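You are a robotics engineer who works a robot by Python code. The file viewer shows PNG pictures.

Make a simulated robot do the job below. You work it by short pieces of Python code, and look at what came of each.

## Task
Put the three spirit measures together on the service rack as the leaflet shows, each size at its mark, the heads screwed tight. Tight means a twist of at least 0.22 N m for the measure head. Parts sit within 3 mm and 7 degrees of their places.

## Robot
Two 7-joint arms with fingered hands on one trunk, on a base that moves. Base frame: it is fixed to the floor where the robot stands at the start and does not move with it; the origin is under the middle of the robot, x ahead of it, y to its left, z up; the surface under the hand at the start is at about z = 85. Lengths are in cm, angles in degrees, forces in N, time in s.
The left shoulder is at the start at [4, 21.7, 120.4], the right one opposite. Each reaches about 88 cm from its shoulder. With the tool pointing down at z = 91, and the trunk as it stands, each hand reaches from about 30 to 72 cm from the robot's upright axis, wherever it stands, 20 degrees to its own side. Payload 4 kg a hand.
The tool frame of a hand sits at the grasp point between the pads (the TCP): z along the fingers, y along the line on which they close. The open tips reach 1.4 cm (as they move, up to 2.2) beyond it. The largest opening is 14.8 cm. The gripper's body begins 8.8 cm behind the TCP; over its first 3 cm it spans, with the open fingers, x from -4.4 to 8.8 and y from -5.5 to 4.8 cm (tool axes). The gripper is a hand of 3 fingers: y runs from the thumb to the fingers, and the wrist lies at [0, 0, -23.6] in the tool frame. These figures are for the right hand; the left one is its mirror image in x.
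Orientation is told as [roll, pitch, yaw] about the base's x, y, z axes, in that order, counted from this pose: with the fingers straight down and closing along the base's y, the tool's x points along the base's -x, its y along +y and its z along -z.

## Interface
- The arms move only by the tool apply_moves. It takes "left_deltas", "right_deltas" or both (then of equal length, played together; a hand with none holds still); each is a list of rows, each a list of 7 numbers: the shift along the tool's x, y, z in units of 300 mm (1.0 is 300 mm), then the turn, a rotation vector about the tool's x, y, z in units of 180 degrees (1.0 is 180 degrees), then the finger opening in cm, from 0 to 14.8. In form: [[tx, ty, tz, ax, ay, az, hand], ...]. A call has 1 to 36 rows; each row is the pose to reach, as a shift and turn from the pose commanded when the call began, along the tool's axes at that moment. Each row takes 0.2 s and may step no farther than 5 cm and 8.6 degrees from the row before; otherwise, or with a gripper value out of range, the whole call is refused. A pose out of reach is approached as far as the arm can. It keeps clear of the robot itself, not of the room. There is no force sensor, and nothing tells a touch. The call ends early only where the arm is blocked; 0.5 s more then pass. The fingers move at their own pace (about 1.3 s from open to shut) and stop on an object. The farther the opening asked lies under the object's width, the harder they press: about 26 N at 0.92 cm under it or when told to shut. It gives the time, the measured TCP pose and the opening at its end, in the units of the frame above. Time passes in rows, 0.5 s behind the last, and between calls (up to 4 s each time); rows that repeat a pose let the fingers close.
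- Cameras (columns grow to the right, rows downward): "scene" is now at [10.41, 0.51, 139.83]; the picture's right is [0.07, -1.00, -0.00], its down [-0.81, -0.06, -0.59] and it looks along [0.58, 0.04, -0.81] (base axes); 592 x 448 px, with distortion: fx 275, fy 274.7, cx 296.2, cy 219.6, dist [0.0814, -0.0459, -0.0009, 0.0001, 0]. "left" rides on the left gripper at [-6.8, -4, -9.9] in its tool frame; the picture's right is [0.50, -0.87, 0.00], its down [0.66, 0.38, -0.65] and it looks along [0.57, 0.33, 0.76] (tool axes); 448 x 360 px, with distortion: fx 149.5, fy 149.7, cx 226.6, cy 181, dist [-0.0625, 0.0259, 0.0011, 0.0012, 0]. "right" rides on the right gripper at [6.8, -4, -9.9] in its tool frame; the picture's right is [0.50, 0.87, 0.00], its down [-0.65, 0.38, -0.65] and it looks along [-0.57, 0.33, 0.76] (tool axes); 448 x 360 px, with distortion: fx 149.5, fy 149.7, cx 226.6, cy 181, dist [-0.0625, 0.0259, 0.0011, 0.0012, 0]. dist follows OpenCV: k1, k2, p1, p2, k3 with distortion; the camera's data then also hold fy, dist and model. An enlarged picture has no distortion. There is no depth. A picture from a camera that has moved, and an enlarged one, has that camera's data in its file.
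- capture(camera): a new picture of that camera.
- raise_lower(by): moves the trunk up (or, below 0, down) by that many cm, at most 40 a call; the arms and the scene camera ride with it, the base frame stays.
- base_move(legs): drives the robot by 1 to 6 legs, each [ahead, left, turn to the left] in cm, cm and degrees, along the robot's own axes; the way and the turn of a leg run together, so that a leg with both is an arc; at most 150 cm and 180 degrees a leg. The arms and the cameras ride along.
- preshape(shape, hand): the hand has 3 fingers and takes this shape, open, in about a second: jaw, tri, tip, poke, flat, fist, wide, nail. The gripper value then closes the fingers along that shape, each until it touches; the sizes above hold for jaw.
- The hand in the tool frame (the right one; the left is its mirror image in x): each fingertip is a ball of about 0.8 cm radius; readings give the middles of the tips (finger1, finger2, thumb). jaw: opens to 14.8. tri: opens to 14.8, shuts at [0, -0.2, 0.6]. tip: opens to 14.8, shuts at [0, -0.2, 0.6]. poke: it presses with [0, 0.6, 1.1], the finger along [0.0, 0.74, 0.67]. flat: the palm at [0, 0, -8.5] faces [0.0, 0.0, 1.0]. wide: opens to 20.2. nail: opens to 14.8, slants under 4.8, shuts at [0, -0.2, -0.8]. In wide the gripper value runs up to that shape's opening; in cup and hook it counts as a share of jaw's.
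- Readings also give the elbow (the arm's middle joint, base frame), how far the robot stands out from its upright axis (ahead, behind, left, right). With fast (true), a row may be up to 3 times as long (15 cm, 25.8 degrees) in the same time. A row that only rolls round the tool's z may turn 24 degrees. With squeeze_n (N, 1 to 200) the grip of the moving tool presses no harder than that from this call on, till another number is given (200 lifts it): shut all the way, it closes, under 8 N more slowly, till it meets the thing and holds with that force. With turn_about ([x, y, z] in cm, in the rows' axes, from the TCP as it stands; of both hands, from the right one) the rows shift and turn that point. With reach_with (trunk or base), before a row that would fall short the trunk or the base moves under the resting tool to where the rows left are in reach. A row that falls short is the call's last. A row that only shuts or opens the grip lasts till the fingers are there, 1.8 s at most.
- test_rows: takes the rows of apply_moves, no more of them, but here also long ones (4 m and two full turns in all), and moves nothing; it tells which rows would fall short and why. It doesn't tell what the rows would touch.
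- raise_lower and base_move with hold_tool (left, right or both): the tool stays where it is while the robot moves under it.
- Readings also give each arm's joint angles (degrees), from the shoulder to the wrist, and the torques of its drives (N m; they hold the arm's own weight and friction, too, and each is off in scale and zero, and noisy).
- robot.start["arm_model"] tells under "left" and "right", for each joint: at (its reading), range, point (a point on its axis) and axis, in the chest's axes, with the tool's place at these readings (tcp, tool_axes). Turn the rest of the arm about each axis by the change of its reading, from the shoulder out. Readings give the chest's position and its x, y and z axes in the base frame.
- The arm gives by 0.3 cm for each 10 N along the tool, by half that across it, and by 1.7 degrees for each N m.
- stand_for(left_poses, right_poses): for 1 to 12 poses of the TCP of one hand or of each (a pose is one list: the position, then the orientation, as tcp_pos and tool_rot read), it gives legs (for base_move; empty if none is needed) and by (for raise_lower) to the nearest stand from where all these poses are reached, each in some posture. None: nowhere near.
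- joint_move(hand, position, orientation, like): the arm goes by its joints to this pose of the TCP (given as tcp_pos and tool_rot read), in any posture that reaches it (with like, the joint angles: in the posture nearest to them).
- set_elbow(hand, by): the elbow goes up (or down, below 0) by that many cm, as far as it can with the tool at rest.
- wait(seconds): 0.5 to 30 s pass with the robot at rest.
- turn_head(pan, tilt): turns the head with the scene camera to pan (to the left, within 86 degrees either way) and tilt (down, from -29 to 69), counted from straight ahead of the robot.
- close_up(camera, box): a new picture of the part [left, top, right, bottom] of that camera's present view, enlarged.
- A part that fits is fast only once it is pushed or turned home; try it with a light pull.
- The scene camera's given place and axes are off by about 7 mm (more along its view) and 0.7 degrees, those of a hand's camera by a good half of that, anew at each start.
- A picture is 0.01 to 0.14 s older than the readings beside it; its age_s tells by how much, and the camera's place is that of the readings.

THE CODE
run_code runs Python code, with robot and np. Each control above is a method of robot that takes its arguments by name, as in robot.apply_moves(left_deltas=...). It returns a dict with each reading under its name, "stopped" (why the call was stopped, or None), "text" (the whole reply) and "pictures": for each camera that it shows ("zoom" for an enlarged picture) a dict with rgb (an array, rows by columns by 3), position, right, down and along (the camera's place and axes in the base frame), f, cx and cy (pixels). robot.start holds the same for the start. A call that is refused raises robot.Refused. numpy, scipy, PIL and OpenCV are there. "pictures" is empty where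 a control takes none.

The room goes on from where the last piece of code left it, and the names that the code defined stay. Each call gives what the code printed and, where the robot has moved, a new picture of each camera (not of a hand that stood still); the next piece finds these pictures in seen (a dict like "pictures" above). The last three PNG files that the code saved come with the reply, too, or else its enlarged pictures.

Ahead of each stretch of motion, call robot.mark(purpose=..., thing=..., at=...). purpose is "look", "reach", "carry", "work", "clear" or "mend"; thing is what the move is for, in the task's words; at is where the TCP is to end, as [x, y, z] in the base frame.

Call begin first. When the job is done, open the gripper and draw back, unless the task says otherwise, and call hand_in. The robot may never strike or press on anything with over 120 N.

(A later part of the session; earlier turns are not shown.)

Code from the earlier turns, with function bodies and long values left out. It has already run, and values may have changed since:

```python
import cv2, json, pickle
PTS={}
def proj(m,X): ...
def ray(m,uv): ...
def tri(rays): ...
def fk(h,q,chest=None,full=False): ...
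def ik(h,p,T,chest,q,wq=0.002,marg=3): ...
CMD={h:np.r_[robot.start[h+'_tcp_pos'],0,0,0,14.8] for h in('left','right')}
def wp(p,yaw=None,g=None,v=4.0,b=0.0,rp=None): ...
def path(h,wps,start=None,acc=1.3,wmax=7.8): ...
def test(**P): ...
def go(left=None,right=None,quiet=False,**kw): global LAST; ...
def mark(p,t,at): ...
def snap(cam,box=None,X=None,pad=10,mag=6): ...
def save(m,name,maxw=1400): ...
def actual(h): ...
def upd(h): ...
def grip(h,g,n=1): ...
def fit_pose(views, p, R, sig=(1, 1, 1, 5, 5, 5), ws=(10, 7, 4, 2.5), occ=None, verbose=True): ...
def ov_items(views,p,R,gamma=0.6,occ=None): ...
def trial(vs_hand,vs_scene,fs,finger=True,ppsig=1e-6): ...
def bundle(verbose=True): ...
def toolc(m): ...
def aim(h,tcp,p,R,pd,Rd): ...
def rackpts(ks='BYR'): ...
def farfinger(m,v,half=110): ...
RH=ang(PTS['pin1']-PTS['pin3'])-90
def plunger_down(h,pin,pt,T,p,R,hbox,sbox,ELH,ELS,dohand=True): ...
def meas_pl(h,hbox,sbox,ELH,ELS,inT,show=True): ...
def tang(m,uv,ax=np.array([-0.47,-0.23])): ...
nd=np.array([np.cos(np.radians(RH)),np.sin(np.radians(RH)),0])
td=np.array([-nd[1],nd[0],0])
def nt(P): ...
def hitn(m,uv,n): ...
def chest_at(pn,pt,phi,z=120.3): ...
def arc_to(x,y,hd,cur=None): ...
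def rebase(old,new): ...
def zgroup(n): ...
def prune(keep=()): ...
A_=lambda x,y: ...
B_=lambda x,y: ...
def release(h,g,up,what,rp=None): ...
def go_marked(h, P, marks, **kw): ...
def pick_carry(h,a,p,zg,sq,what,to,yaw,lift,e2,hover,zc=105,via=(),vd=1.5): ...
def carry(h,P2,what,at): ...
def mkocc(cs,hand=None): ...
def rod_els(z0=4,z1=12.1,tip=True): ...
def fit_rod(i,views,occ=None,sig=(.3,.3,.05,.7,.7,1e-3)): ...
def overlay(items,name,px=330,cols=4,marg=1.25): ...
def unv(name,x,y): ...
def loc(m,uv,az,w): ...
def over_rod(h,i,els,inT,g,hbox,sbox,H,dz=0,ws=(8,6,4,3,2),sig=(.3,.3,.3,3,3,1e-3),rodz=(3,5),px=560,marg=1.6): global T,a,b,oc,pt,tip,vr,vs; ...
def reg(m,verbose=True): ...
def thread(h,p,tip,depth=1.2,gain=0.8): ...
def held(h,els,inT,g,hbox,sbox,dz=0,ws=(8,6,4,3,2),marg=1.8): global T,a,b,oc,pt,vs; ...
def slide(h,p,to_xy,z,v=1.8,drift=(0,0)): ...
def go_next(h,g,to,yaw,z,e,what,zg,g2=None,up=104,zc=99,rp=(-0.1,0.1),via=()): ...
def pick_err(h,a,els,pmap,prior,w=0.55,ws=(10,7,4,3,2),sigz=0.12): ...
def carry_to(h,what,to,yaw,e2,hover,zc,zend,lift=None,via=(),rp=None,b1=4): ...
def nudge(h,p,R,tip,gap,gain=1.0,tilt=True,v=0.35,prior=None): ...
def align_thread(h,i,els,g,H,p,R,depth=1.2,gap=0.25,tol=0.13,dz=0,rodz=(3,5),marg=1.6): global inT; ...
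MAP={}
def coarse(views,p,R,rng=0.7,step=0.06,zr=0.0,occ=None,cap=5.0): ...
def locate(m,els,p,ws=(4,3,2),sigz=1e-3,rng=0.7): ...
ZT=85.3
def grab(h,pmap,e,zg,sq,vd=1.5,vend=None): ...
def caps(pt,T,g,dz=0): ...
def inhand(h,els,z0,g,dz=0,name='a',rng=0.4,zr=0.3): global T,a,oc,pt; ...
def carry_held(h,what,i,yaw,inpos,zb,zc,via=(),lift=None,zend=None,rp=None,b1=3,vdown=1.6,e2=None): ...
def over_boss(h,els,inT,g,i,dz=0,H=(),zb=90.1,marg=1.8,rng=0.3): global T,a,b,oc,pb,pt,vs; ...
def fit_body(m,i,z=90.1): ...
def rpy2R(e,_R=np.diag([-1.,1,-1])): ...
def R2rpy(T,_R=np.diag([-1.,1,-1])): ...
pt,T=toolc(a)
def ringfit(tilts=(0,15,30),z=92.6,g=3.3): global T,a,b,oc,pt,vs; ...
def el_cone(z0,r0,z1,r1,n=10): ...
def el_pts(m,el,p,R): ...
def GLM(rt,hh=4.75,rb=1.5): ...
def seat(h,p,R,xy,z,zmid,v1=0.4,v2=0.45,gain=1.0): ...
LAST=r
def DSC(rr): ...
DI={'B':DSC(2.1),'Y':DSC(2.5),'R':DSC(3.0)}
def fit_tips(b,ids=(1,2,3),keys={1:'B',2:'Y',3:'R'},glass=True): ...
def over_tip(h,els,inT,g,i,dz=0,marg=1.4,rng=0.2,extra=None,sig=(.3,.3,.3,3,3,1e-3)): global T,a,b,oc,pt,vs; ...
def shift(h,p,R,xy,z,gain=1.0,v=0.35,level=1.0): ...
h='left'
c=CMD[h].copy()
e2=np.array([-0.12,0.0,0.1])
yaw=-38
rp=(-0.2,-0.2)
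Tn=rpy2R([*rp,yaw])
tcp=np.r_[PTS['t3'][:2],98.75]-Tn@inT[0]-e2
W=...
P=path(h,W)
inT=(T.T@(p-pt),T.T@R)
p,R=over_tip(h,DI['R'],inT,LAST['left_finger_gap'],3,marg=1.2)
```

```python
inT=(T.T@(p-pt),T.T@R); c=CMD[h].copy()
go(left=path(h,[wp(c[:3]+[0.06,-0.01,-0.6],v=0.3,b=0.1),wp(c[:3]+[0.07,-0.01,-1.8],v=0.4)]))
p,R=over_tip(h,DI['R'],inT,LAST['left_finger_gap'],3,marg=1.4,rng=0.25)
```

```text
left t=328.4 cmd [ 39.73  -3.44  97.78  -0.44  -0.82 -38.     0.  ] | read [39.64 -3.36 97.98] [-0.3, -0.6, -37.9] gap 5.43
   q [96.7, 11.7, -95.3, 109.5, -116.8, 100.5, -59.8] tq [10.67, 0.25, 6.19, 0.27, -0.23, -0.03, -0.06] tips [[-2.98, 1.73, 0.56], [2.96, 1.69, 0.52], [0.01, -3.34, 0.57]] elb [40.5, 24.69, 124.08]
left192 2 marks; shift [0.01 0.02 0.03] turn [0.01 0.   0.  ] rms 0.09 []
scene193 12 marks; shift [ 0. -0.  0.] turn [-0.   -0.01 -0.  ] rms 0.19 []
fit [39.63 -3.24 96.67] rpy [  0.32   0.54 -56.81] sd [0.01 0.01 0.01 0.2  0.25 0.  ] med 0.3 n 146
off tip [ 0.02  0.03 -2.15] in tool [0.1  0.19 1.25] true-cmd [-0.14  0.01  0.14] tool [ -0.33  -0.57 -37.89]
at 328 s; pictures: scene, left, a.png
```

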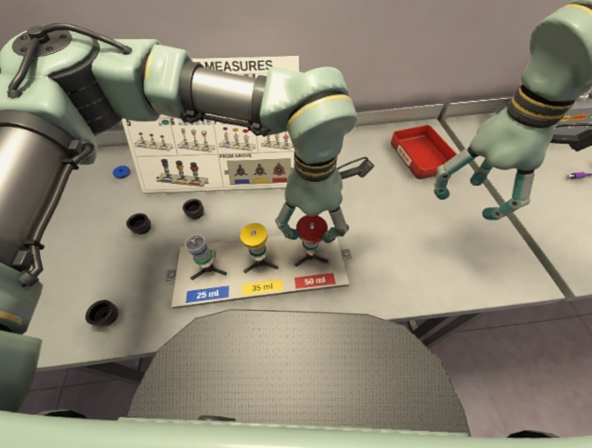

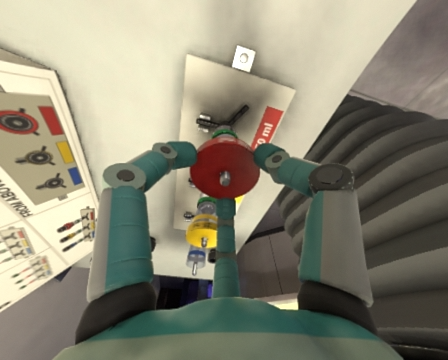

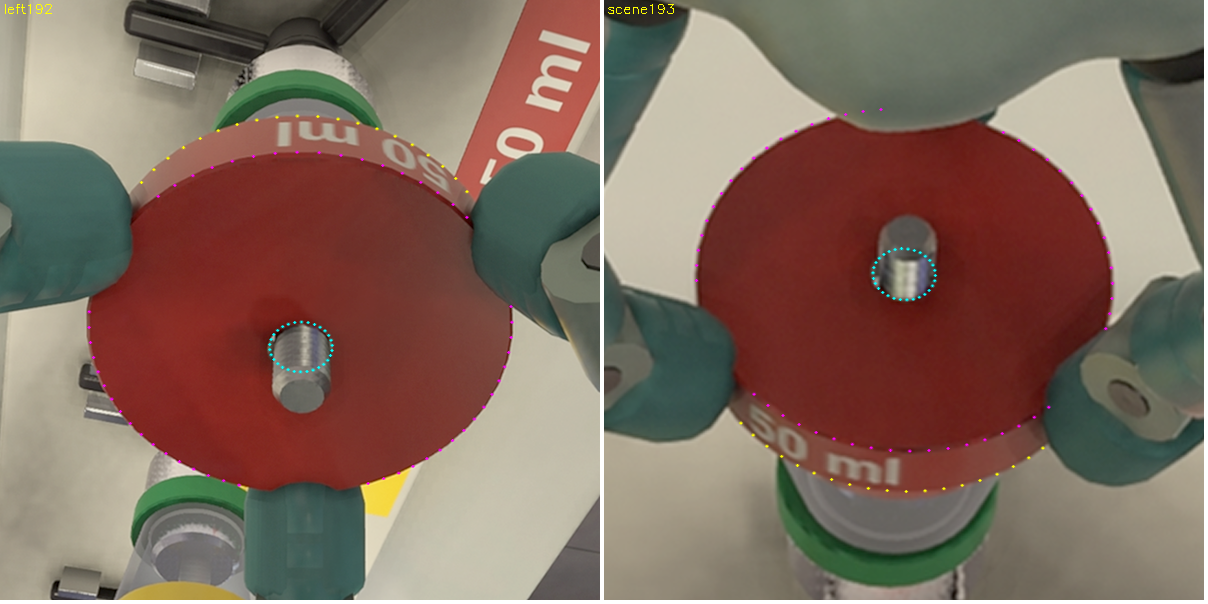

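```python
print(LAST['text'][-700:]); print(RH,nd,td)
print(robot.stand_for(left_poses=[[66.63,48.4,86.6,0,0,0],[36.7,18.5,98,0,0,0]])['text'])
```

```text
os: [42.0, -30.12, 104.14]
right_tool_rot: [-0.1, -0.1, 54.9]
right_finger_gap: 6.35
right_shape: jaw
right_fingertips: [[3.57, 2.03, 0.59], [-3.57, 2.01, 0.68], [0.03, -4.06, 0.56]]
right_joint angles: [102.3, 56.8, -91.6, 115.0, -119.4, 116.5, 52.8]
right_joint torques: [14.82, -3.6, 7.72, -1.38, -0.12, 0.35, -0.06]
right_elbow: [23.38, -51.36, 125.24]
left joints allow a turn about the tool's z of: [110.0, -260.0]
trunk travel left (down, up): [-37.6, 13.0]
robot x, y, heading: [-0.53, 0.34, -2.0]
stands out: [50.4, 27.6, 31.8, 57.4]
chest position: [-0.08, -0.31, 120.26]
chest axes: [[0.9995, -0.0316, -0.0042], [0.0316, 0.9995, 0.0013], [0.0041, -0.0014, 1.0]]
head pan, tilt: [2.1, 53.1]
7.301258505917929 [0.99 0.13 0.  ] [-0.13  0.99  0.  ]
legs: [[7.5, 15.0, 0.0]]
by: -20.0
at 328 s; pictures: scene
```

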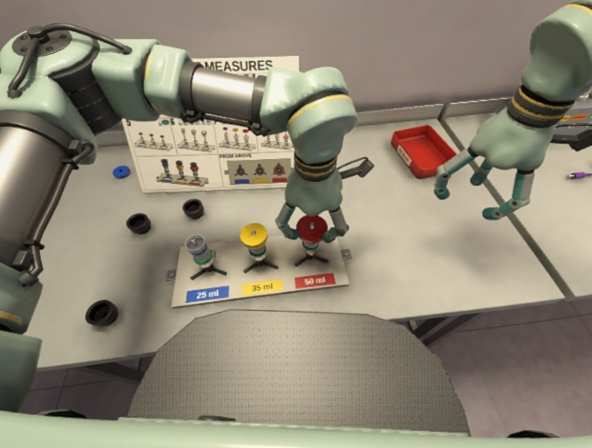

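```python
HE={'he1':(48.3,37),'he2':(52.6,25.2),'he3':(27.2,36.7)}
def evalstand(pn,ptt,phi,zs=(120.3,)):
    for z in zs:
        ch=chest_at(pn-0.6,ptt-0.6,phi,z); out=[]
        for nm,pp,yw in (('diB',[66.63,48.4,86.6],-10),('diBup',[66.63,48.4,92],-10),('S1',[36.7,18.5,98],-10),('S1up',[36.7,18.5,104],-10),('S3',[39.6,-3.3,100],-40),('he1',[48.3,37,87.6],0),('he3',[27.2,36.7,87.6],20)):
            q,er=ik('left',np.array(pp,float),rpy2R([0,0,yw]),ch,[90,45,-98,100,-120,98,-50]); out.append(f'{nm}:{q[3]:.0f}/{q[1]:.0f}'+('' if er<0.2 else f' X{er:.1f}'))
        print((pn,ptt,phi,z),' '.join(out))
evalstand(-0.48,0.4,-9.3)
for s in ((-2,8,-27),(-2,12,-27),(-2,15,-27),(-2,18,-24),(-2,12,-30),(-2,8,-32),(-2,20,-27)): evalstand(*s,zs=(120.3,132.3))
```

```text
(-0.48, 0.4, -9.3, 120.3) diB:11/30 X3.3 diBup:11/30 X2.9 S1:132/49 S1up:130/49 S3:108/12 he1:96/61 he3:139/87
(-2, 8, -27, 120.3) diB:31/53 diBup:37/56 S1:138/58 S1up:137/58 S3:108/21 he1:109/79 he3:141/99 X3.6
(-2, 8, -27, 132.3) diB:11/43 X1.6 diBup:11/44 X0.3 S1:134/57 S1up:137/58 S3:106/21 he1:99/72 he3:136/85
(-2, 12, -27, 120.3) diB:38/53 diBup:43/55 S1:135/51 S1up:133/50 S3:100/15 he1:110/74 he3:141/89 X4.4
(-2, 12, -27, 132.3) diB:11/39 X1.0 diBup:24/46 S1:131/50 S1up:134/50 S3:98/15 he1:100/67 he3:138/78
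(-2, 15, -27, 120.3) diB:41/52 diBup:46/54 S1:131/45 S1up:130/45 S3:94/11 he1:110/70 he3:141/81 X4.7
(-2, 15, -27, 132.3) diB:11/37 X0.6 diBup:29/46 S1:128/44 S1up:131/45 S3:92/10 he1:100/64 he3:139/73
(-2, 18, -24, 120.3) diB:37/43 diBup:42/46 S1:125/37 S1up:124/36 S3:83/2 he1:107/61 he3:141/70 X3.9
(-2, 18, -24, 132.3) diB:11/31 X1.1 diBup:22/36 S1:122/36 S1up:124/36 S3:81/2 he1:97/56 he3:137/65
(-2, 12, -30, 120.3) diB:43/59 diBup:47/61 S1:137/55 S1up:135/54 S3:103/19 he1:112/78 he3:141/94 X4.9
(-2, 12, -30, 132.3) diB:11/43 X0.4 diBup:32/53 S1:133/53 S1up:136/54 S3:101/18 he1:102/71 he3:139/82
(-2, 8, -32, 120.3) diB:40/64 diBup:45/66 S1:141/65 X0.4 S1up:140/65 S3:113/28 he1:112/87 he3:141/111 X4.2
(-2, 8, -32, 132.3) diB:11/48 X0.8 diBup:27/57 S1:138/63 S1up:141/65 S3:111/27 he1:102/78 he3:137/90
(-2, 20, -27, 120.3) diB:44/48 diBup:48/50 S1:125/37 S1up:123/37 S3:82/3 he1:109/63 he3:141/69 X4.5
(-2, 20, -27, 132.3) diB:11/33 X0.3 diBup:34/43 S1:121/36 S1up:124/37 S3:80/2 he1:99/57 he3:138/63
at 328 s; pictures: none, as the robot has not moved
```

```python
h='left'; mark('clear','red disc on the 50 ml glass',[49,50,103])
G=grip(h,7.4); c=CMD[h].copy()
P=np.vstack([G,path(h,[wp([c[0],c[1],102.6],v=2.5,b=1.5),wp([45,12,103.5],yaw=-5,b=8),wp([49,50,103],yaw=72,g=5.6,rp=(-0.3,-0.25))],start=G[-1])])
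tx=test(left=P); print(tx,len(P)); assert 'every row' in tx
go(left=P)
b=snap('scene',[40,40,400,320]); reg(b); sD=b
pd_,Rd_=fit_pose([(b,DI['R'])],np.r_[PTS['t3'][:2],96.65],np.eye(3),sig=(.06,.06,.3,3,3,1e-3),ws=(6,4,3,2))
aw=snap('left',[0,0,448,360],mag=3)
A_xy=(-2.2*nd+14*td)[:2]; print(A_xy, arc_to(*A_xy,RH-27))
t_=np.linspace(0,2*np.pi,120); img=aw['rgb'].copy()
for ctr,col in ((A_xy,(255,0,0)),(np.array([-0.53,0.34]),(0,255,0))):
    for zz in (0,25):
        uv=proj(aw,np.stack([ctr[0]+33*np.cos(t_),ctr[1]+33*np.sin(t_),0*t_+zz],1))
        for u in uv: cv2.circle(img,(int(u[0]),int(u[1])),2,col,-1)
from PIL import Image
Image.fromarray((255*(img/255.)**0.6).astype(np.uint8)).save('a.png'); save(b,'b')
```

```text
every row is in reach
left fingertips at the last pose, as now bent (base frame): [[48.2, 53.4, 102.7], [46.3, 47.7, 102.7], [52.1, 48.9, 102.6]] 21
left t=334.1 cmd [ 49.    50.   103.    -0.3   -0.25  72.     5.6 ] | read [ 48.74  50.23 103.23] [0.0, -0.3, 72.2] gap 5.66
   q [107.3, 68.5, -102.6, 81.1, -123.3, 115.7, -42.4] tq [8.45, -3.58, 6.26, 0.16, 0.11, 0.14, -0.07] tips [[-3.02, 1.79, 0.57], [3.09, 1.87, 0.55], [0.02, -3.62, 0.59]] elb [20.77, 54.02, 124.66]
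scene194 12 marks; shift [0. 0. 0.] turn [ 0. -0. -0.] rms 0.14 []
fit [39.62 -3.25 96.67] rpy [0.04 0.11 0.  ] sd [0.05 0.01 0.07 0.55 0.38 0.  ] med 0.23 n 113
[-3.96 13.61] [-5.9, 12.4, -17.7]
b scale 0.6635
at 334 s; pictures: scene, left, a.png, b.png
```

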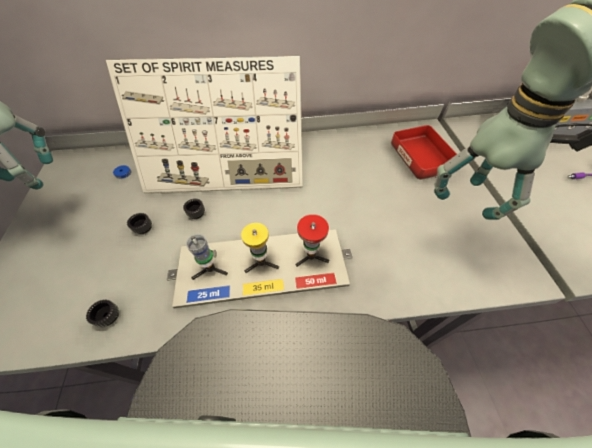

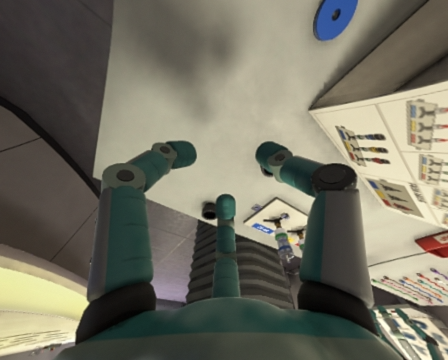

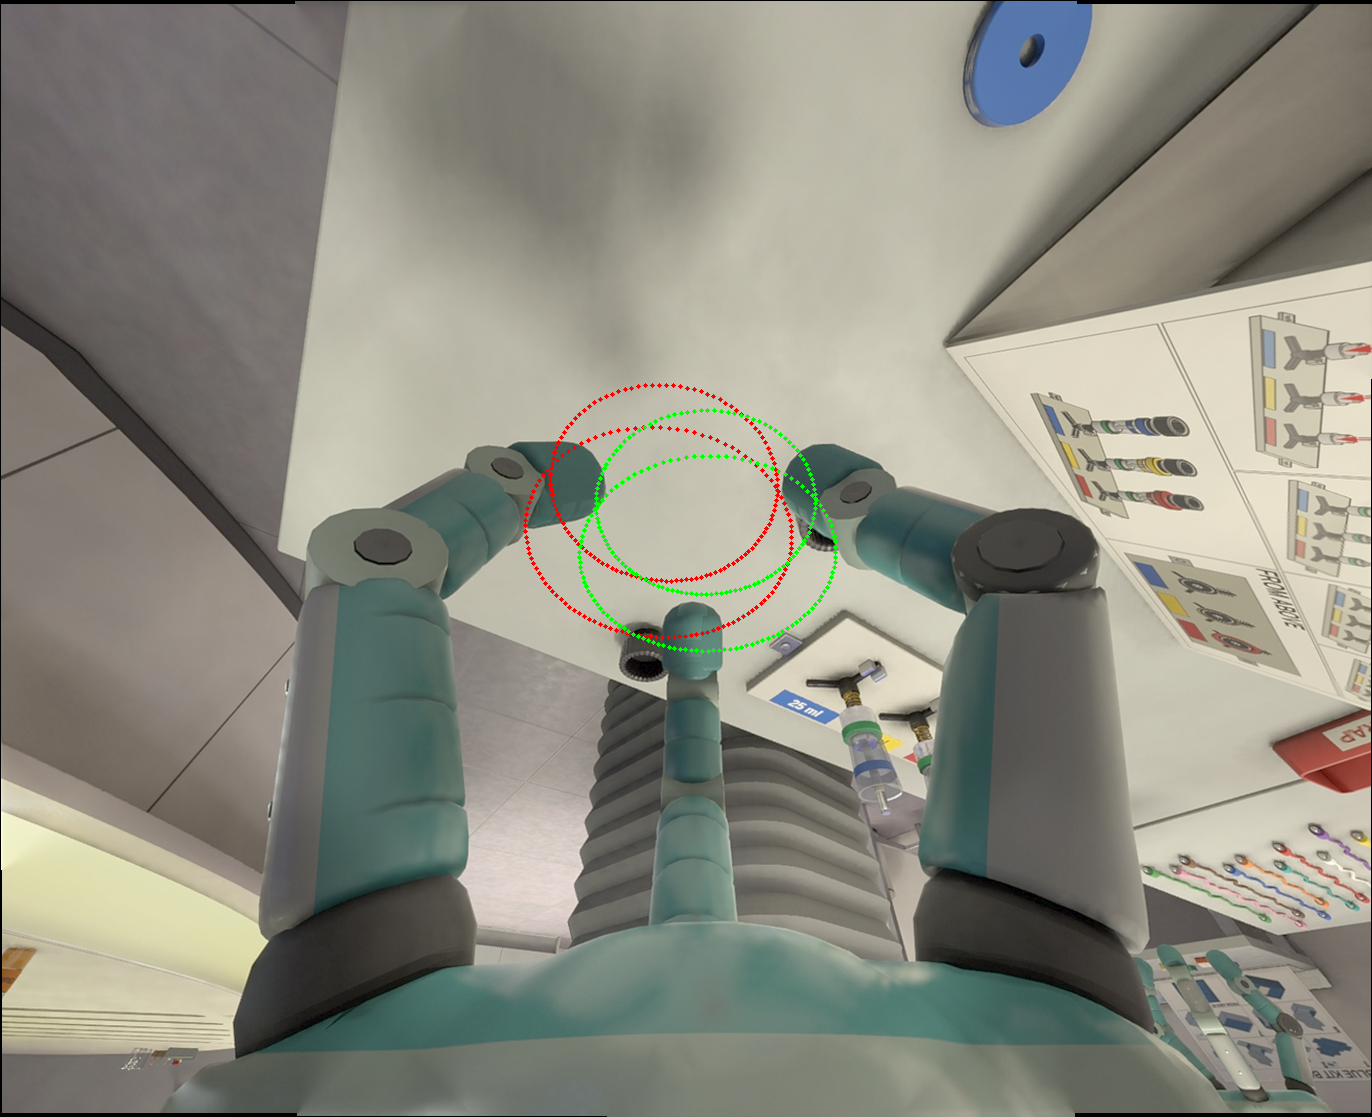

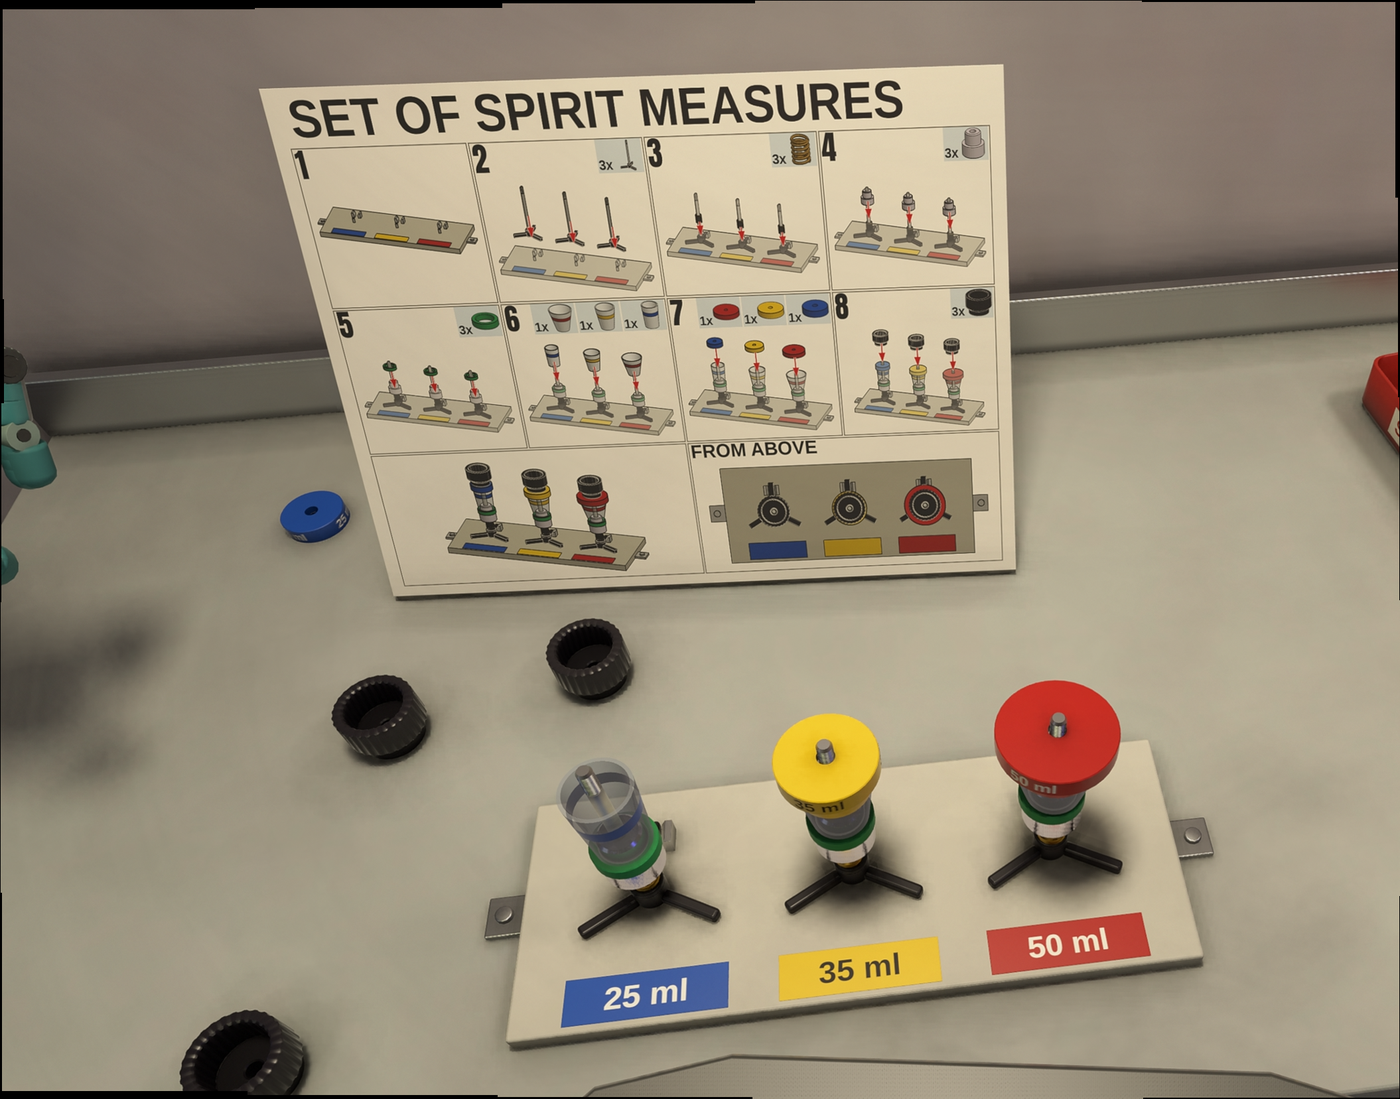

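```python
mark('reach','blue 25 ml disc',[66.6,48.4,86.6])
old=LAST['robot x, y, heading']; pre={h:actual(h)[0]-CMD[h][:3] for h in CMD}
r=robot.base_move(legs=[arc_to(*A_xy,RH-27)]); LAST=r; new=r['robot x, y, heading']; print(r['stopped'],new,r['clock'],np.array(new[:2])@nd[:2],np.array(new[:2])@td[:2])
rebase(old,new)
for h in CMD: print(h,CMD[h]); upd(h)
print(pre)
```

```text
None [-4.44, 13.18, -19.3] 336.3 -2.7290002380179197 13.637395561502869
left [ 57.62  45.86 103.    -0.3   -0.25  54.7    5.6 ]
left actual [ 58.1   46.27 103.18] [ 0.16 -0.28 54.64] err [0.49 0.41 0.18]
right [ 27.14 -28.43 104.    -0.1    0.1   37.7    6.4 ]
right actual [ 27.35 -28.3  104.23] [-0.01  0.06 37.37] err [0.21 0.13 0.23]
{'left': array([-0.09,  0.2 ,  0.12]), 'right': array([0.05, 0.2 , 0.28])}
at 336 s; pictures: scene, right, left
```

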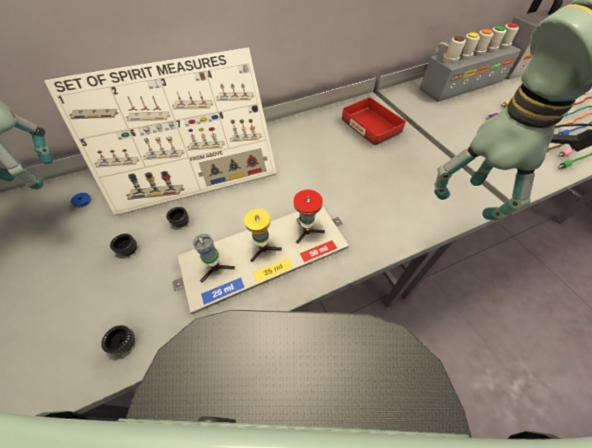

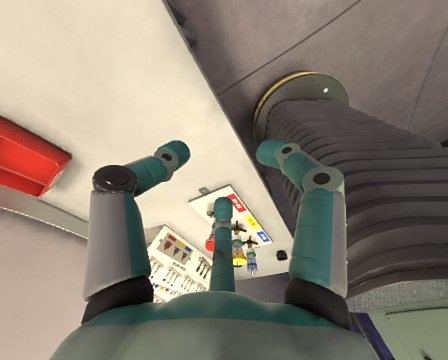

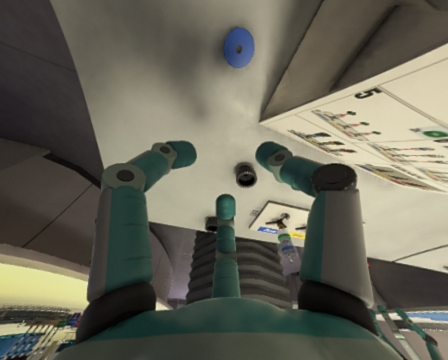

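```python
for h in CMD: CMD[h][:2]=actual(h)[0][:2]-0.7*pre[h][:2]-[0,0.0]; print(CMD[h])
print(robot.test_rows(left_deltas=[[0,0,0,0,0,0,5.6]])['text'], LAST['chest position'],LAST['chest axes'])
b=snap('scene',[30,40,360,370]); reg(b); sE=b; save(b,'b')
```

```text
[ 58.17  46.13 103.    -0.3   -0.25  54.7    5.6 ]
[ 27.32 -28.44 104.    -0.1    0.1   37.7    6.4 ]
every row is in reach
left fingertips at the last pose, as now bent (base frame): [[58.2, 49.7, 102.7], [54.6, 44.6, 102.6], [60.8, 44.0, 102.6]] [-3.85, 12.9, 120.24] [[0.9439, -0.3301, -0.0042], [0.3301, 0.9439, -0.0001], [0.004, -0.0013, 1.0]]
scene196 12 marks; shift [0. 0. 0.] turn [ 0.01 -0.01  0.01] rms 0.17 []
b scale 0.7183
at 336 s; pictures: scene, b.png
```

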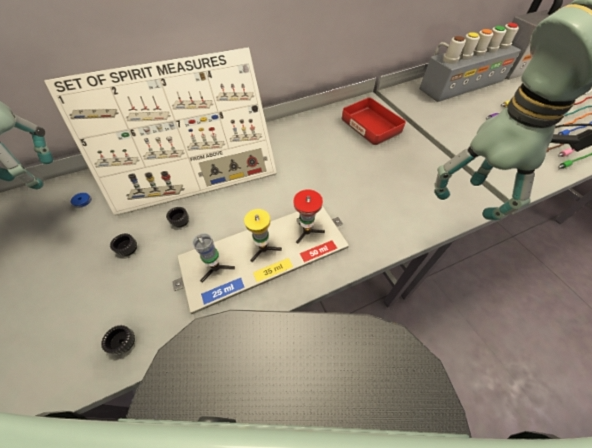

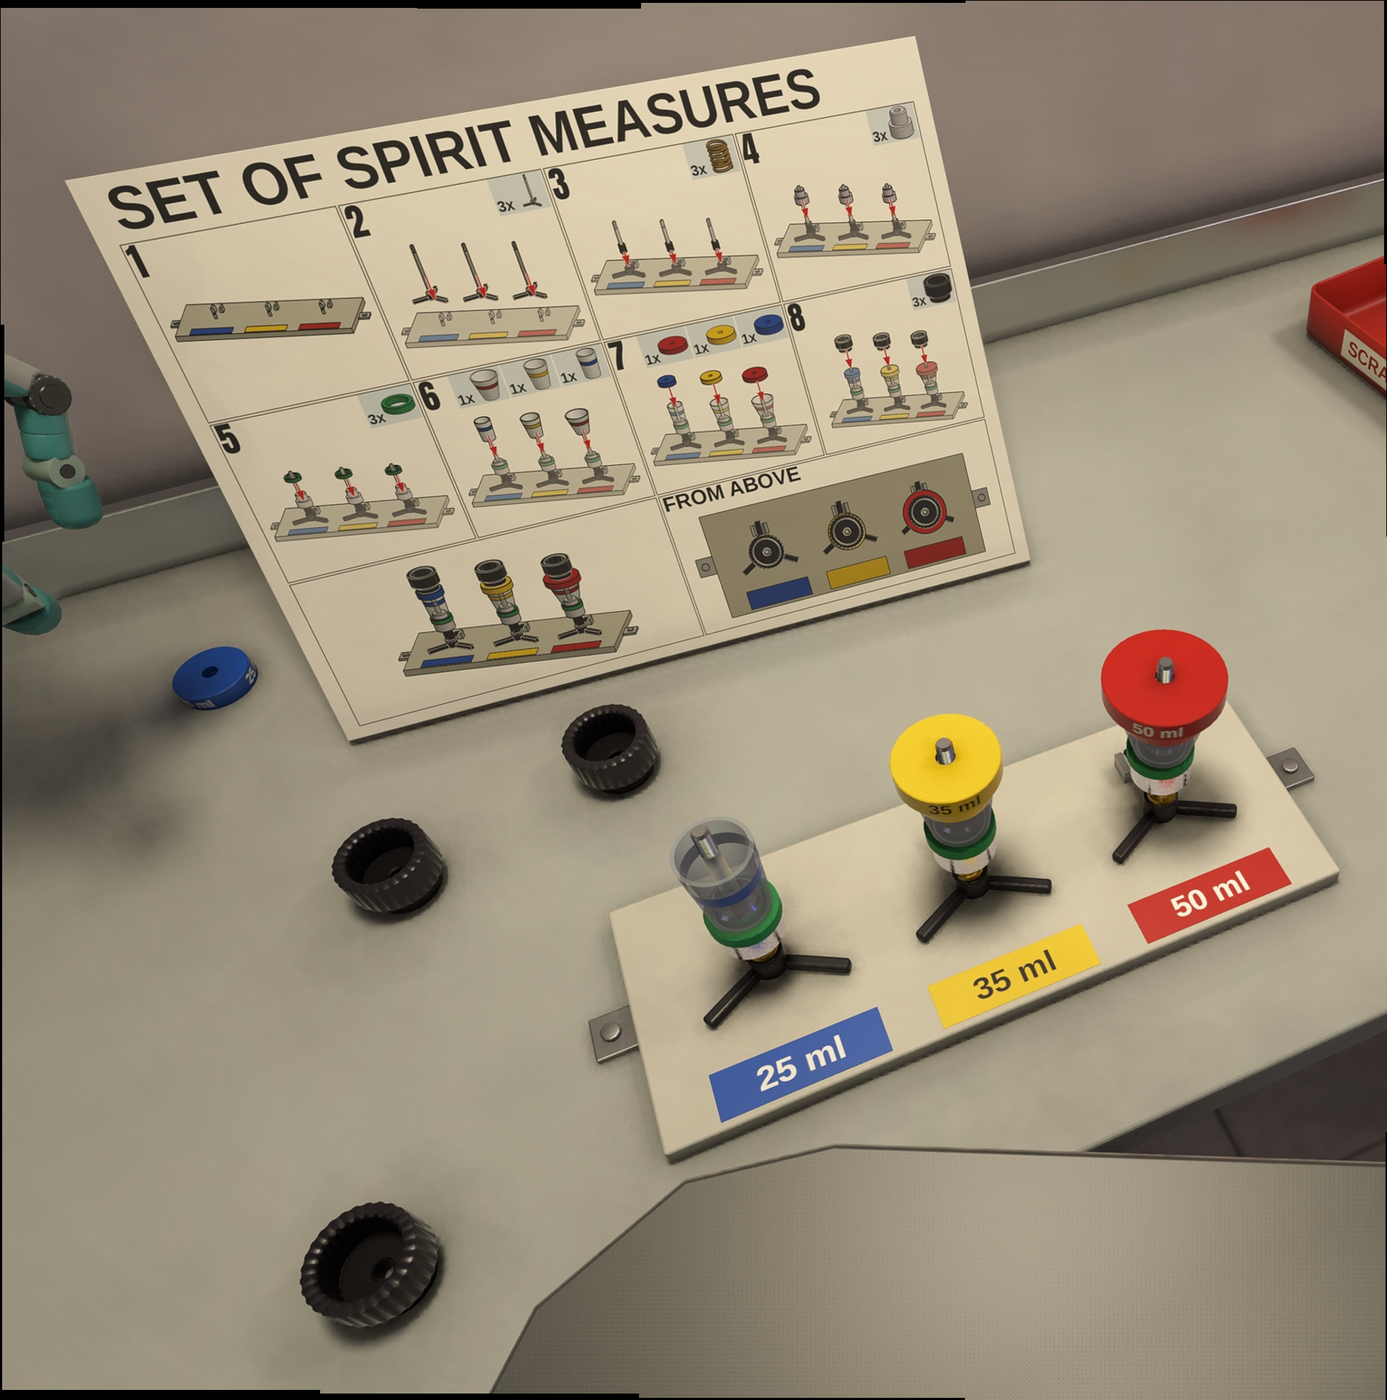

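```python
TL=tri([ray(sD,np.array([259.5,89])/0.6635),ray(sE,np.array([65.5,181])/0.7183)]); BL=tri([ray(sD,np.array([394,597])/0.6635),ray(sE,np.array([350,740])/0.7183)]); print(TL,BL)
print(LAST['left_tcp_pos'],LAST['left_tool_rot'])
pm=locate(sE,DI['B'],MAP['diB']); MAP['diB']=pm
edge=BL[0]+np.linspace(0,1,60)[:,None]*(TL[0]-BL[0])
ch=(np.array(LAST['chest position']),np.array(LAST['chest axes']).T)
def segd(P,A,B):
    t=np.clip((P-A)@(B-A)/((B-A)@(B-A)),0,1); return np.linalg.norm(P-A-t[:,None]*(B-A),axis=1)
for z in (100,95,90,86.6):
    ptc=np.r_[pm[:2],z]; Tn=rpy2R([0,0,55]); q,er=ik('left',ptc,Tn,ch,LAST['left_joint angles']); _,_,PJ,_=fk('left',q,ch,True)
    print(z,q.round(),round(er,2),'caps',[round(float((segd(edge,A_,B_)-r_).min()),1) for A_,B_,r_ in caps(ptc,Tn,5.6)],'forearm',segd(edge,PJ[3],PJ[5]).min().round(1),'axis',segd(edge,ptc,ptc+[0,0,24]).min().round(1))
fit_tips(sE,(1,))
```

```text
(array([ 74.17,  41.2 , 111.65]), [0.007098199004358137, 0.007098199004392995]) (array([58.75, 40.07, 86.06]), [0.01880722892637862, 0.01880722892638162])
[57.91, 46.22, 103.26] [0.1, -0.4, 54.7]
fit [66.62 48.42 85.3 ] rpy [-0.  0. -0.] sd [0.01 0.01 0.   0.   0.   0.  ] med 0.4 n 111
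100 [  98.   52. -102.   42. -118.  110.  -62.] 0.0 caps [5.9, 6.2, 7.4, 10.4, 11.3, 11.1, 4.4, 3.3, 3.0, 5.5, 6.8] forearm 15.9 axis 7.8
95 [  91.   52.  -99.   42. -116.  103.  -58.] 0.0 caps [5.2, 5.1, 5.7, 10.8, 11.6, 10.4, 6.0, 4.7, 3.7, 4.1, 5.2] forearm 12.5 axis 7.8
90 [  85.   51.  -96.   40. -114.   97.  -57.] 0.0 caps [5.0, 4.7, 4.5, 11.8, 12.4, 10.3, 8.0, 6.8, 4.6, 3.3, 4.2] forearm 10.4 axis 7.8
86.6 [  80.   50.  -95.   37. -112.   93.  -57.] 0.0 caps [5.5, 4.5, 4.3, 12.7, 13.2, 10.6, 9.5, 8.3, 5.6, 3.2, 4.0] forearm 9.4 axis 7.8
S1 tip [36.71 18.49] was [36.71 18.47] rim [36.74 18.41] off [ 0.04 -0.08]
at 336 s; pictures: a.png
```

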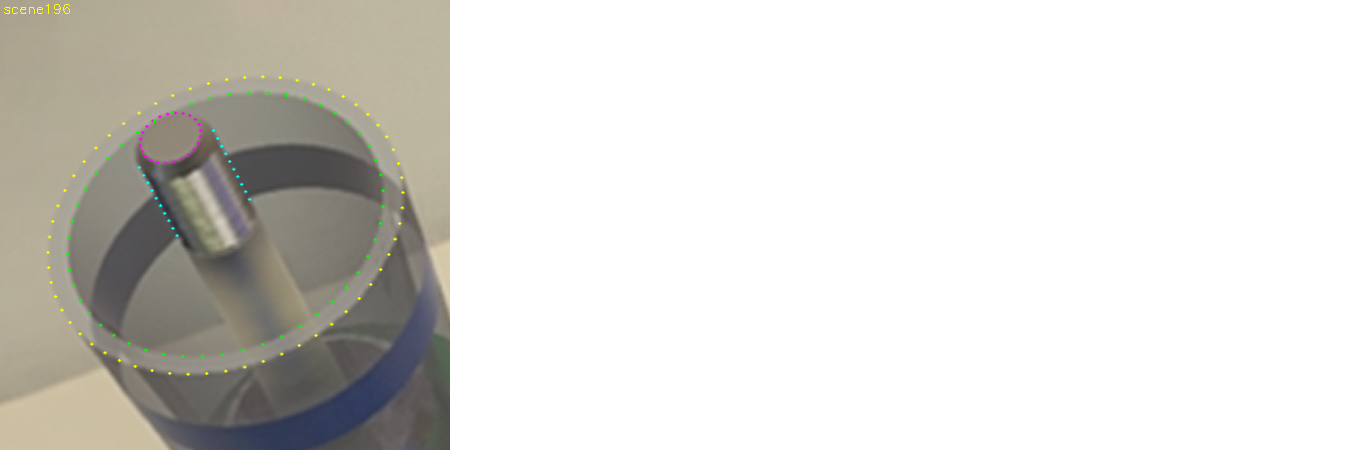

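```python
h='left'; CMD[h][:2]=[58.05,46.1]; e=np.array([-0.1,0.1,0.2])
P=path(h,[wp(np.r_[pm[:2],100]-e,yaw=55,v=3,b=3.5),wp(np.r_[pm[:2],90.0]-e,v=2)])
tx=test(left=P); print(tx,len(P)); assert 'every row' in tx
go(left=P)
a=snap('left',[170,95,280,205]); ph,e=pick_err(h,a,DI['B'],pm,e)
overlay(ov_items([(a,DI['B'])],ph,np.eye(3),0.8),'a',px=500,cols=1,marg=2.2)
```

```text
every row is in reach
left fingertips at the last pose, as now bent (base frame): [[66.8, 52.0, 89.5], [63.2, 46.9, 89.4], [69.4, 46.3, 89.4]] 10
left t=339.7 cmd [66.72 48.32 89.8  -0.3  -0.25 55.    5.6 ] | read [66.42 48.66 90.09] [0.1, -0.4, 54.7] gap 5.66
   q [86.0, 53.6, -97.9, 44.9, -113.2, 96.1, -54.1] tq [11.3, 1.03, 4.55, 0.3, -0.09, -0.07, 0.01] tips [[-3.02, 1.79, 0.57], [3.09, 1.87, 0.55], [0.02, -3.62, 0.59]] elb [38.52, 50.49, 118.44]
fit [66.74 48.4  85.29] rpy [ 0. -0. -0.] sd [0.02 0.01 0.03 0.   0.   0.  ] med 0.34 n 80
apparent-map [ 0.12 -0.03 -0.01] measured err [-0.23  0.19  0.3 ] used [-0.17  0.15  0.25]
at 340 s; pictures: scene, left, a.png
```

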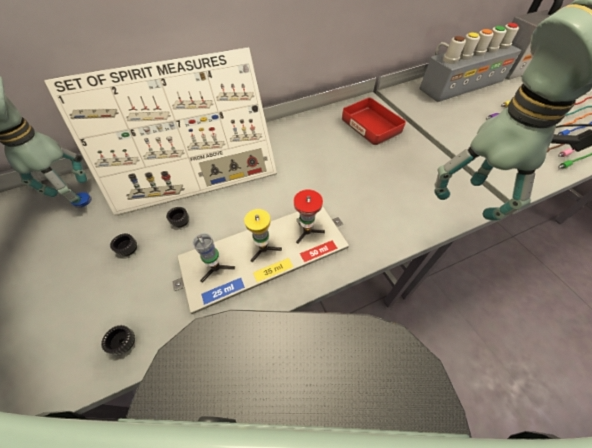

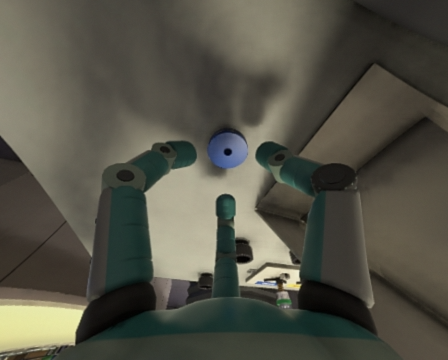

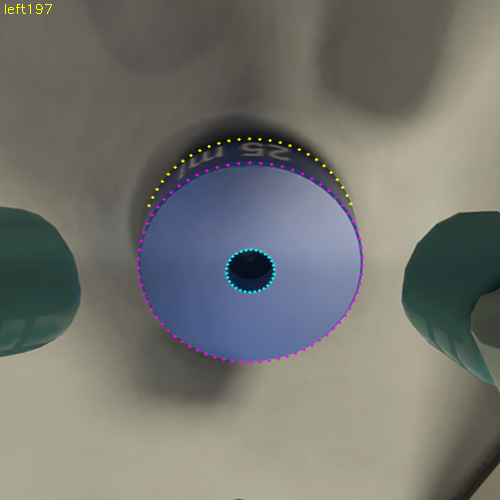

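```python
e=np.array([-0.2,0.18,0.28]); gp=grab('left',pm,e,ZT+1.33,10,vd=1.3,vend=0.5)
p,R=inhand('left',DI['B'],1.3,gp)
```

```text
left t=342.7 cmd [66.82 48.24 86.35 -0.3  -0.25 55.    0.  ] | read [66.51 48.21 86.61] [0.1, -0.4, 54.7] gap 3.94
   q [81.4, 51.7, -96.3, 41.5, -111.3, 91.9, -53.9] tq [11.32, 1.49, 4.07, 0.11, 0.01, 0.02, 0.0] tips [[-2.19, 1.31, 0.51], [2.24, 1.22, 0.49], [0.0, -2.58, 0.51]] elb [38.65, 49.25, 116.27]
fit [66.71 48.39 85.34] rpy [ 1.04 -1.06 -0.01] sd [0.03 0.02 0.03 0.45 0.46 0.  ] med 0.31 n 65
in tool [-0.    0.05  1.25]
at 343 s; pictures: scene, left, a.png
```

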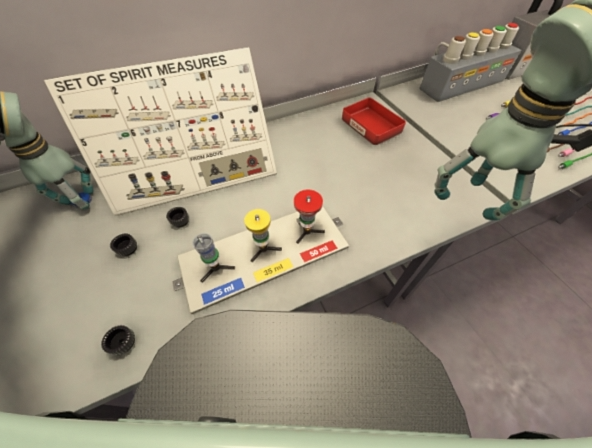

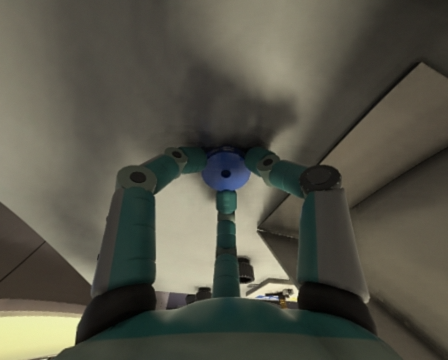

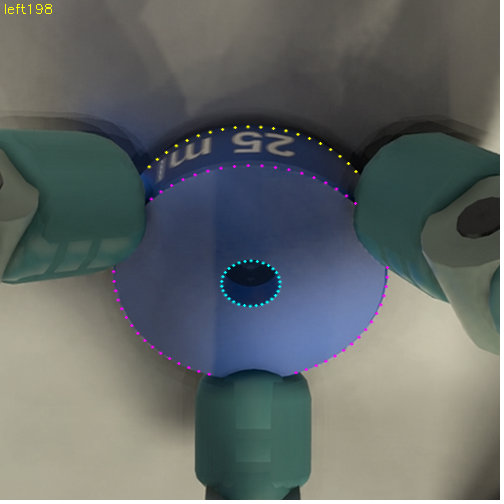

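```python
h='left'; inT=(T.T@(p-pt),T.T@R); inT=(inT[0],rpy2R([0.1,-0.4,54.7]).T); c=CMD[h].copy(); e2=np.array([-0.15,0.08,0.12]); yaw=-14; rp=(-0.3,-0.25)
Tn=rpy2R([*rp,yaw]); tcp=np.r_[PTS['t1'][:2],98.65]-Tn@inT[0]-e2
W=[wp(c[:3]+[0,0,1.6],v=0.9),wp([c[0]-0.5,c[1]+0.3,93],v=2.5,b=3.5),wp([54,47.5,101],yaw=50,b=6),wp([42,25,102.4],yaw=0,b=6),wp([tcp[0],tcp[1],101.9],yaw=yaw,rp=rp,b=1.0),wp(tcp,v=1.0)]
P=path(h,W); print(len(P))
mn=9e9
for k in P:
    Tk=rpy2R(k[3:6]); cp=caps(k[:3],Tk,4)+[(k[:3]+Tk@[-6.8,-4,-9.9],k[:3]+Tk@[-7.2,-4.2,-12],2.6)]
    mn=min(mn,min((segd(edge,A_,B_)-r_).min() for A_,B_,r_ in cp))
print('leaflet clearance',mn); assert mn>2.5
carry(h,P,'blue disc onto the 25 ml glass',[tcp[0],tcp[1],97.9])
SB=[165,190,350,315]
p,R=over_tip(h,DI['B'],inT,LAST['left_finger_gap'],1,rng=0.3)
```

```text
20
leaflet clearance 2.964903065222397
left t=348.0 cmd [ 36.84  18.37  99.78  -0.3   -0.25 -14.     0.  ] | read [ 36.55  18.55 100.03] [0.0, 0.2, -14.3] gap 3.8
   q [99.0, 46.6, -93.5, 131.7, -117.3, 106.7, -34.0] tq [9.39, -0.49, 5.64, -0.06, -0.05, -0.03, -0.07] tips [[-2.31, 1.3, 0.49], [2.24, 1.22, 0.49], [-0.03, -2.61, 0.57]] elb [40.33, 46.35, 124.22]
left199 4 marks; shift [-0.03  0.07 -0.02] turn [ 0.01  0.01 -0.02] rms 0.15 []
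scene200 12 marks; shift [ 0.01 -0.    0.  ] turn [ 0.   -0.01 -0.  ] rms 0.2 []
fit [36.65 18.63 98.68] rpy [ -0.54   1.33 -68.85] sd [0.01 0.01 0.01 0.32 0.32 0.  ] med 0.3 n 146
off tip [-0.06  0.15 -0.14] in tool [0.02 0.05 1.35] true-cmd [-0.18  0.22  0.25] tool [ -0.12   0.18 -14.14]
at 348 s; pictures: scene, left, a.png
```

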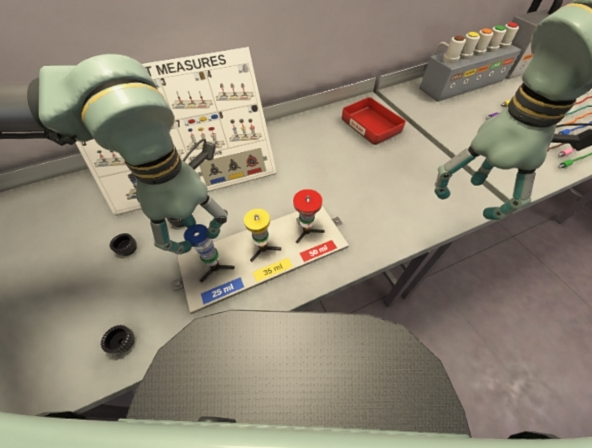

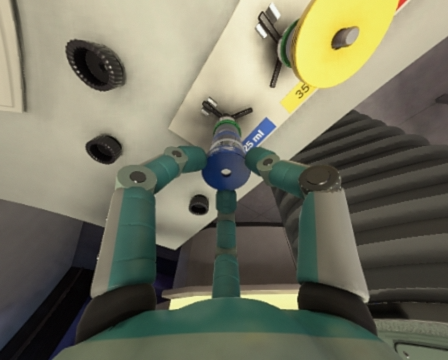

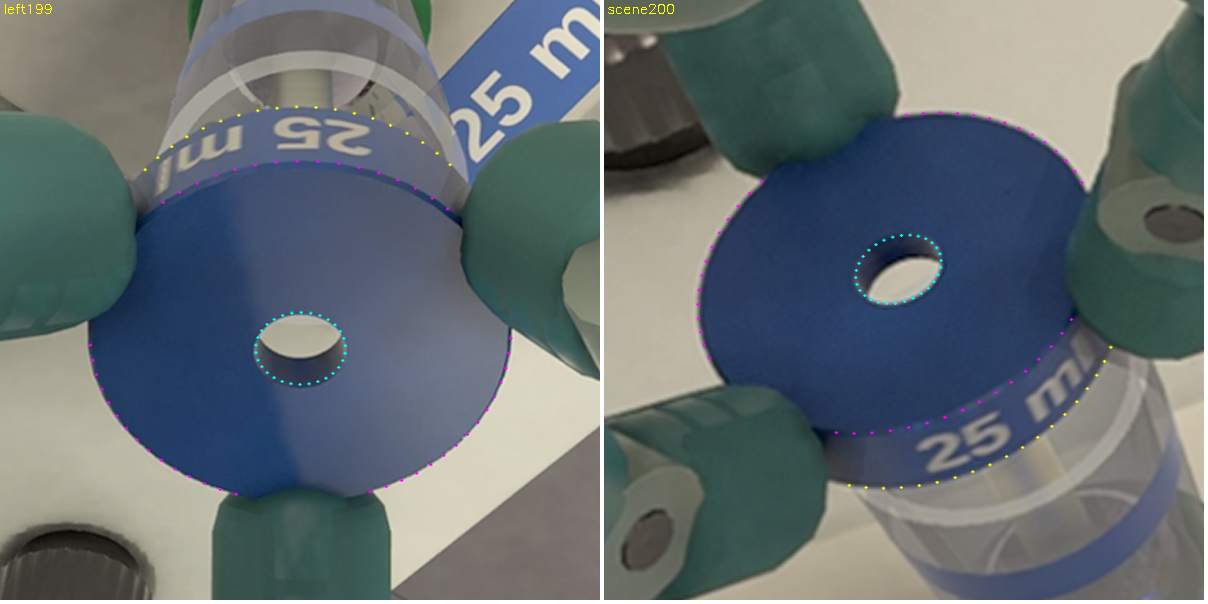

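```python
inT=(T.T@(p-pt),T.T@R)
shift('left',p,R,PTS['t1'],98.38,gain=0.65,level=0.7,v=0.25)
p,R=over_tip(h,DI['B'],inT,LAST['left_finger_gap'],1,marg=1.2)
```

```text
left t=348.9 cmd [ 36.86  18.29  99.48  -0.84  -1.1  -13.99   0.  ] | read [36.56 18.44 99.66] [-0.6, -0.7, -14.2] gap 3.83
   q [98.4, 46.8, -93.5, 132.5, -118.5, 105.9, -33.0] tq [9.16, -0.29, 5.67, 0.41, -0.09, -0.05, 0.03] tips [[-2.32, 1.35, 0.47], [2.2, 1.19, 0.56], [0.0, -2.54, 0.49]] elb [39.89, 46.56, 124.21]
left201 4 marks; shift [-0.03  0.04  0.03] turn [0.03 0.01 0.04] rms 0.24 []
scene202 12 marks; shift [0.01 0.   0.  ] turn [ 0.   -0.01 -0.  ] rms 0.21 []
fit [36.7  18.52 98.28] rpy [ -0.39  -0.37 -68.94] sd [0.01 0.01 0.01 0.32 0.32 0.  ] med 0.27 n 143
off tip [-0.    0.03 -0.54] in tool [0.03 0.09 1.34] true-cmd [-0.16  0.16  0.15] tool [ -0.63  -0.77 -14.24]
at 349 s; pictures: scene, left, a.png
```

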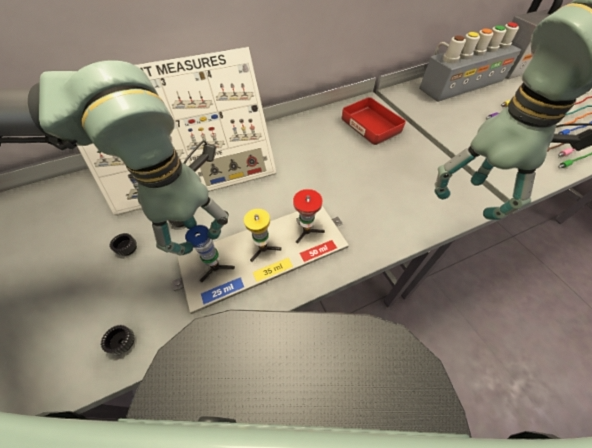

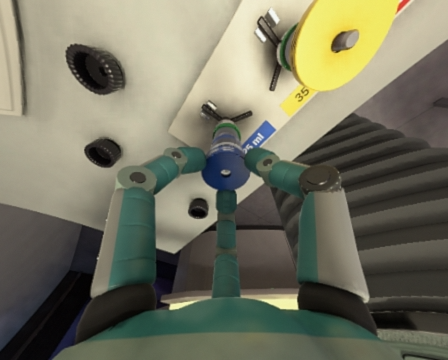

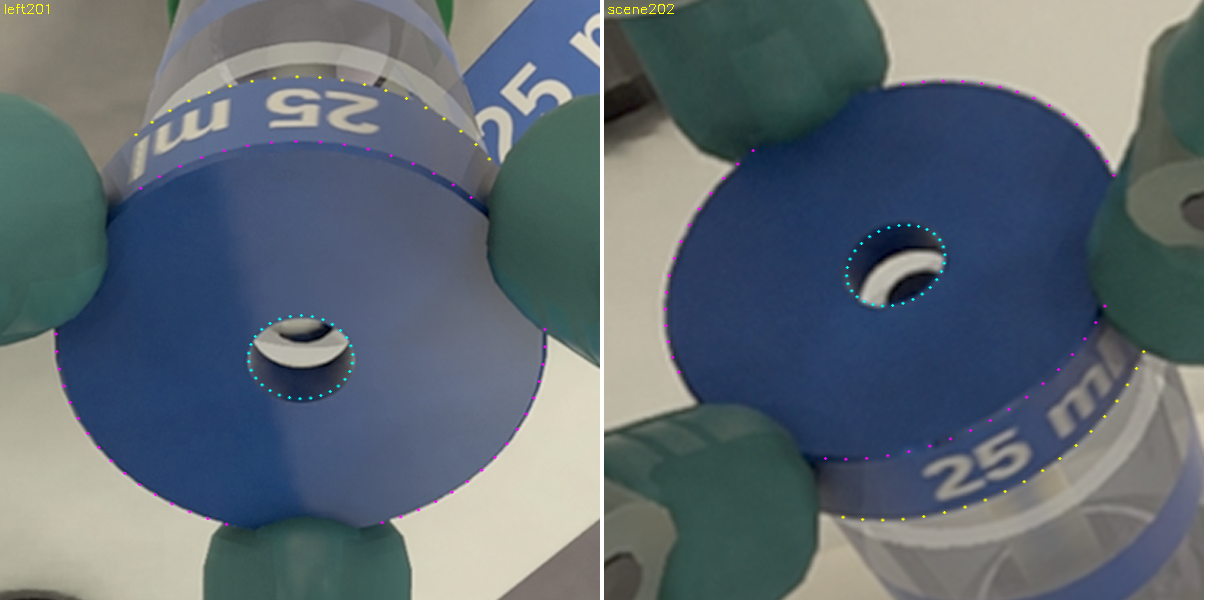

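```python
inT=(T.T@(p-pt),T.T@R); c=CMD[h].copy()
go(left=path(h,[wp(c[:3]+[0.0,-0.04,-0.5],v=0.3,b=0.1),wp(c[:3]+[0.02,-0.06,-1.7],v=0.4)]))
p,R=over_tip(h,DI['B'],inT,LAST['left_finger_gap'],1,marg=1.5,rng=0.25)
```

```text
left t=350.3 cmd [ 36.88  18.23  97.78  -0.84  -1.1  -13.99   0.  ] | read [36.65 18.28 98.09] [-0.6, -0.7, -14.2] gap 3.82
   q [96.4, 46.6, -94.6, 132.6, -120.6, 104.6, -32.0] tq [9.16, -0.95, 5.7, 0.64, -0.15, -0.06, 0.02] tips [[-2.32, 1.38, 0.58], [2.2, 1.19, 0.56], [0.0, -2.54, 0.49]] elb [40.55, 46.42, 123.18]
left203 3 marks; shift [-0.11  0.02  0.06] turn [-0.    0.03  0.01] rms 0.33 []
scene200 12 marks; shift [0.01 0.   0.  ] turn [ 0.   -0.01 -0.  ] rms 0.22 []
fit [36.71 18.38 96.7 ] rpy [ -0.42  -0.08 -68.92] sd [0.01 0.01 0.01 0.32 0.31 0.  ] med 0.37 n 133
off tip [ 0.   -0.1  -2.12] in tool [0.03 0.08 1.34] true-cmd [-0.18  0.08  0.26] tool [ -0.52  -0.77 -14.23]
at 350 s; pictures: scene, left, a.png
```

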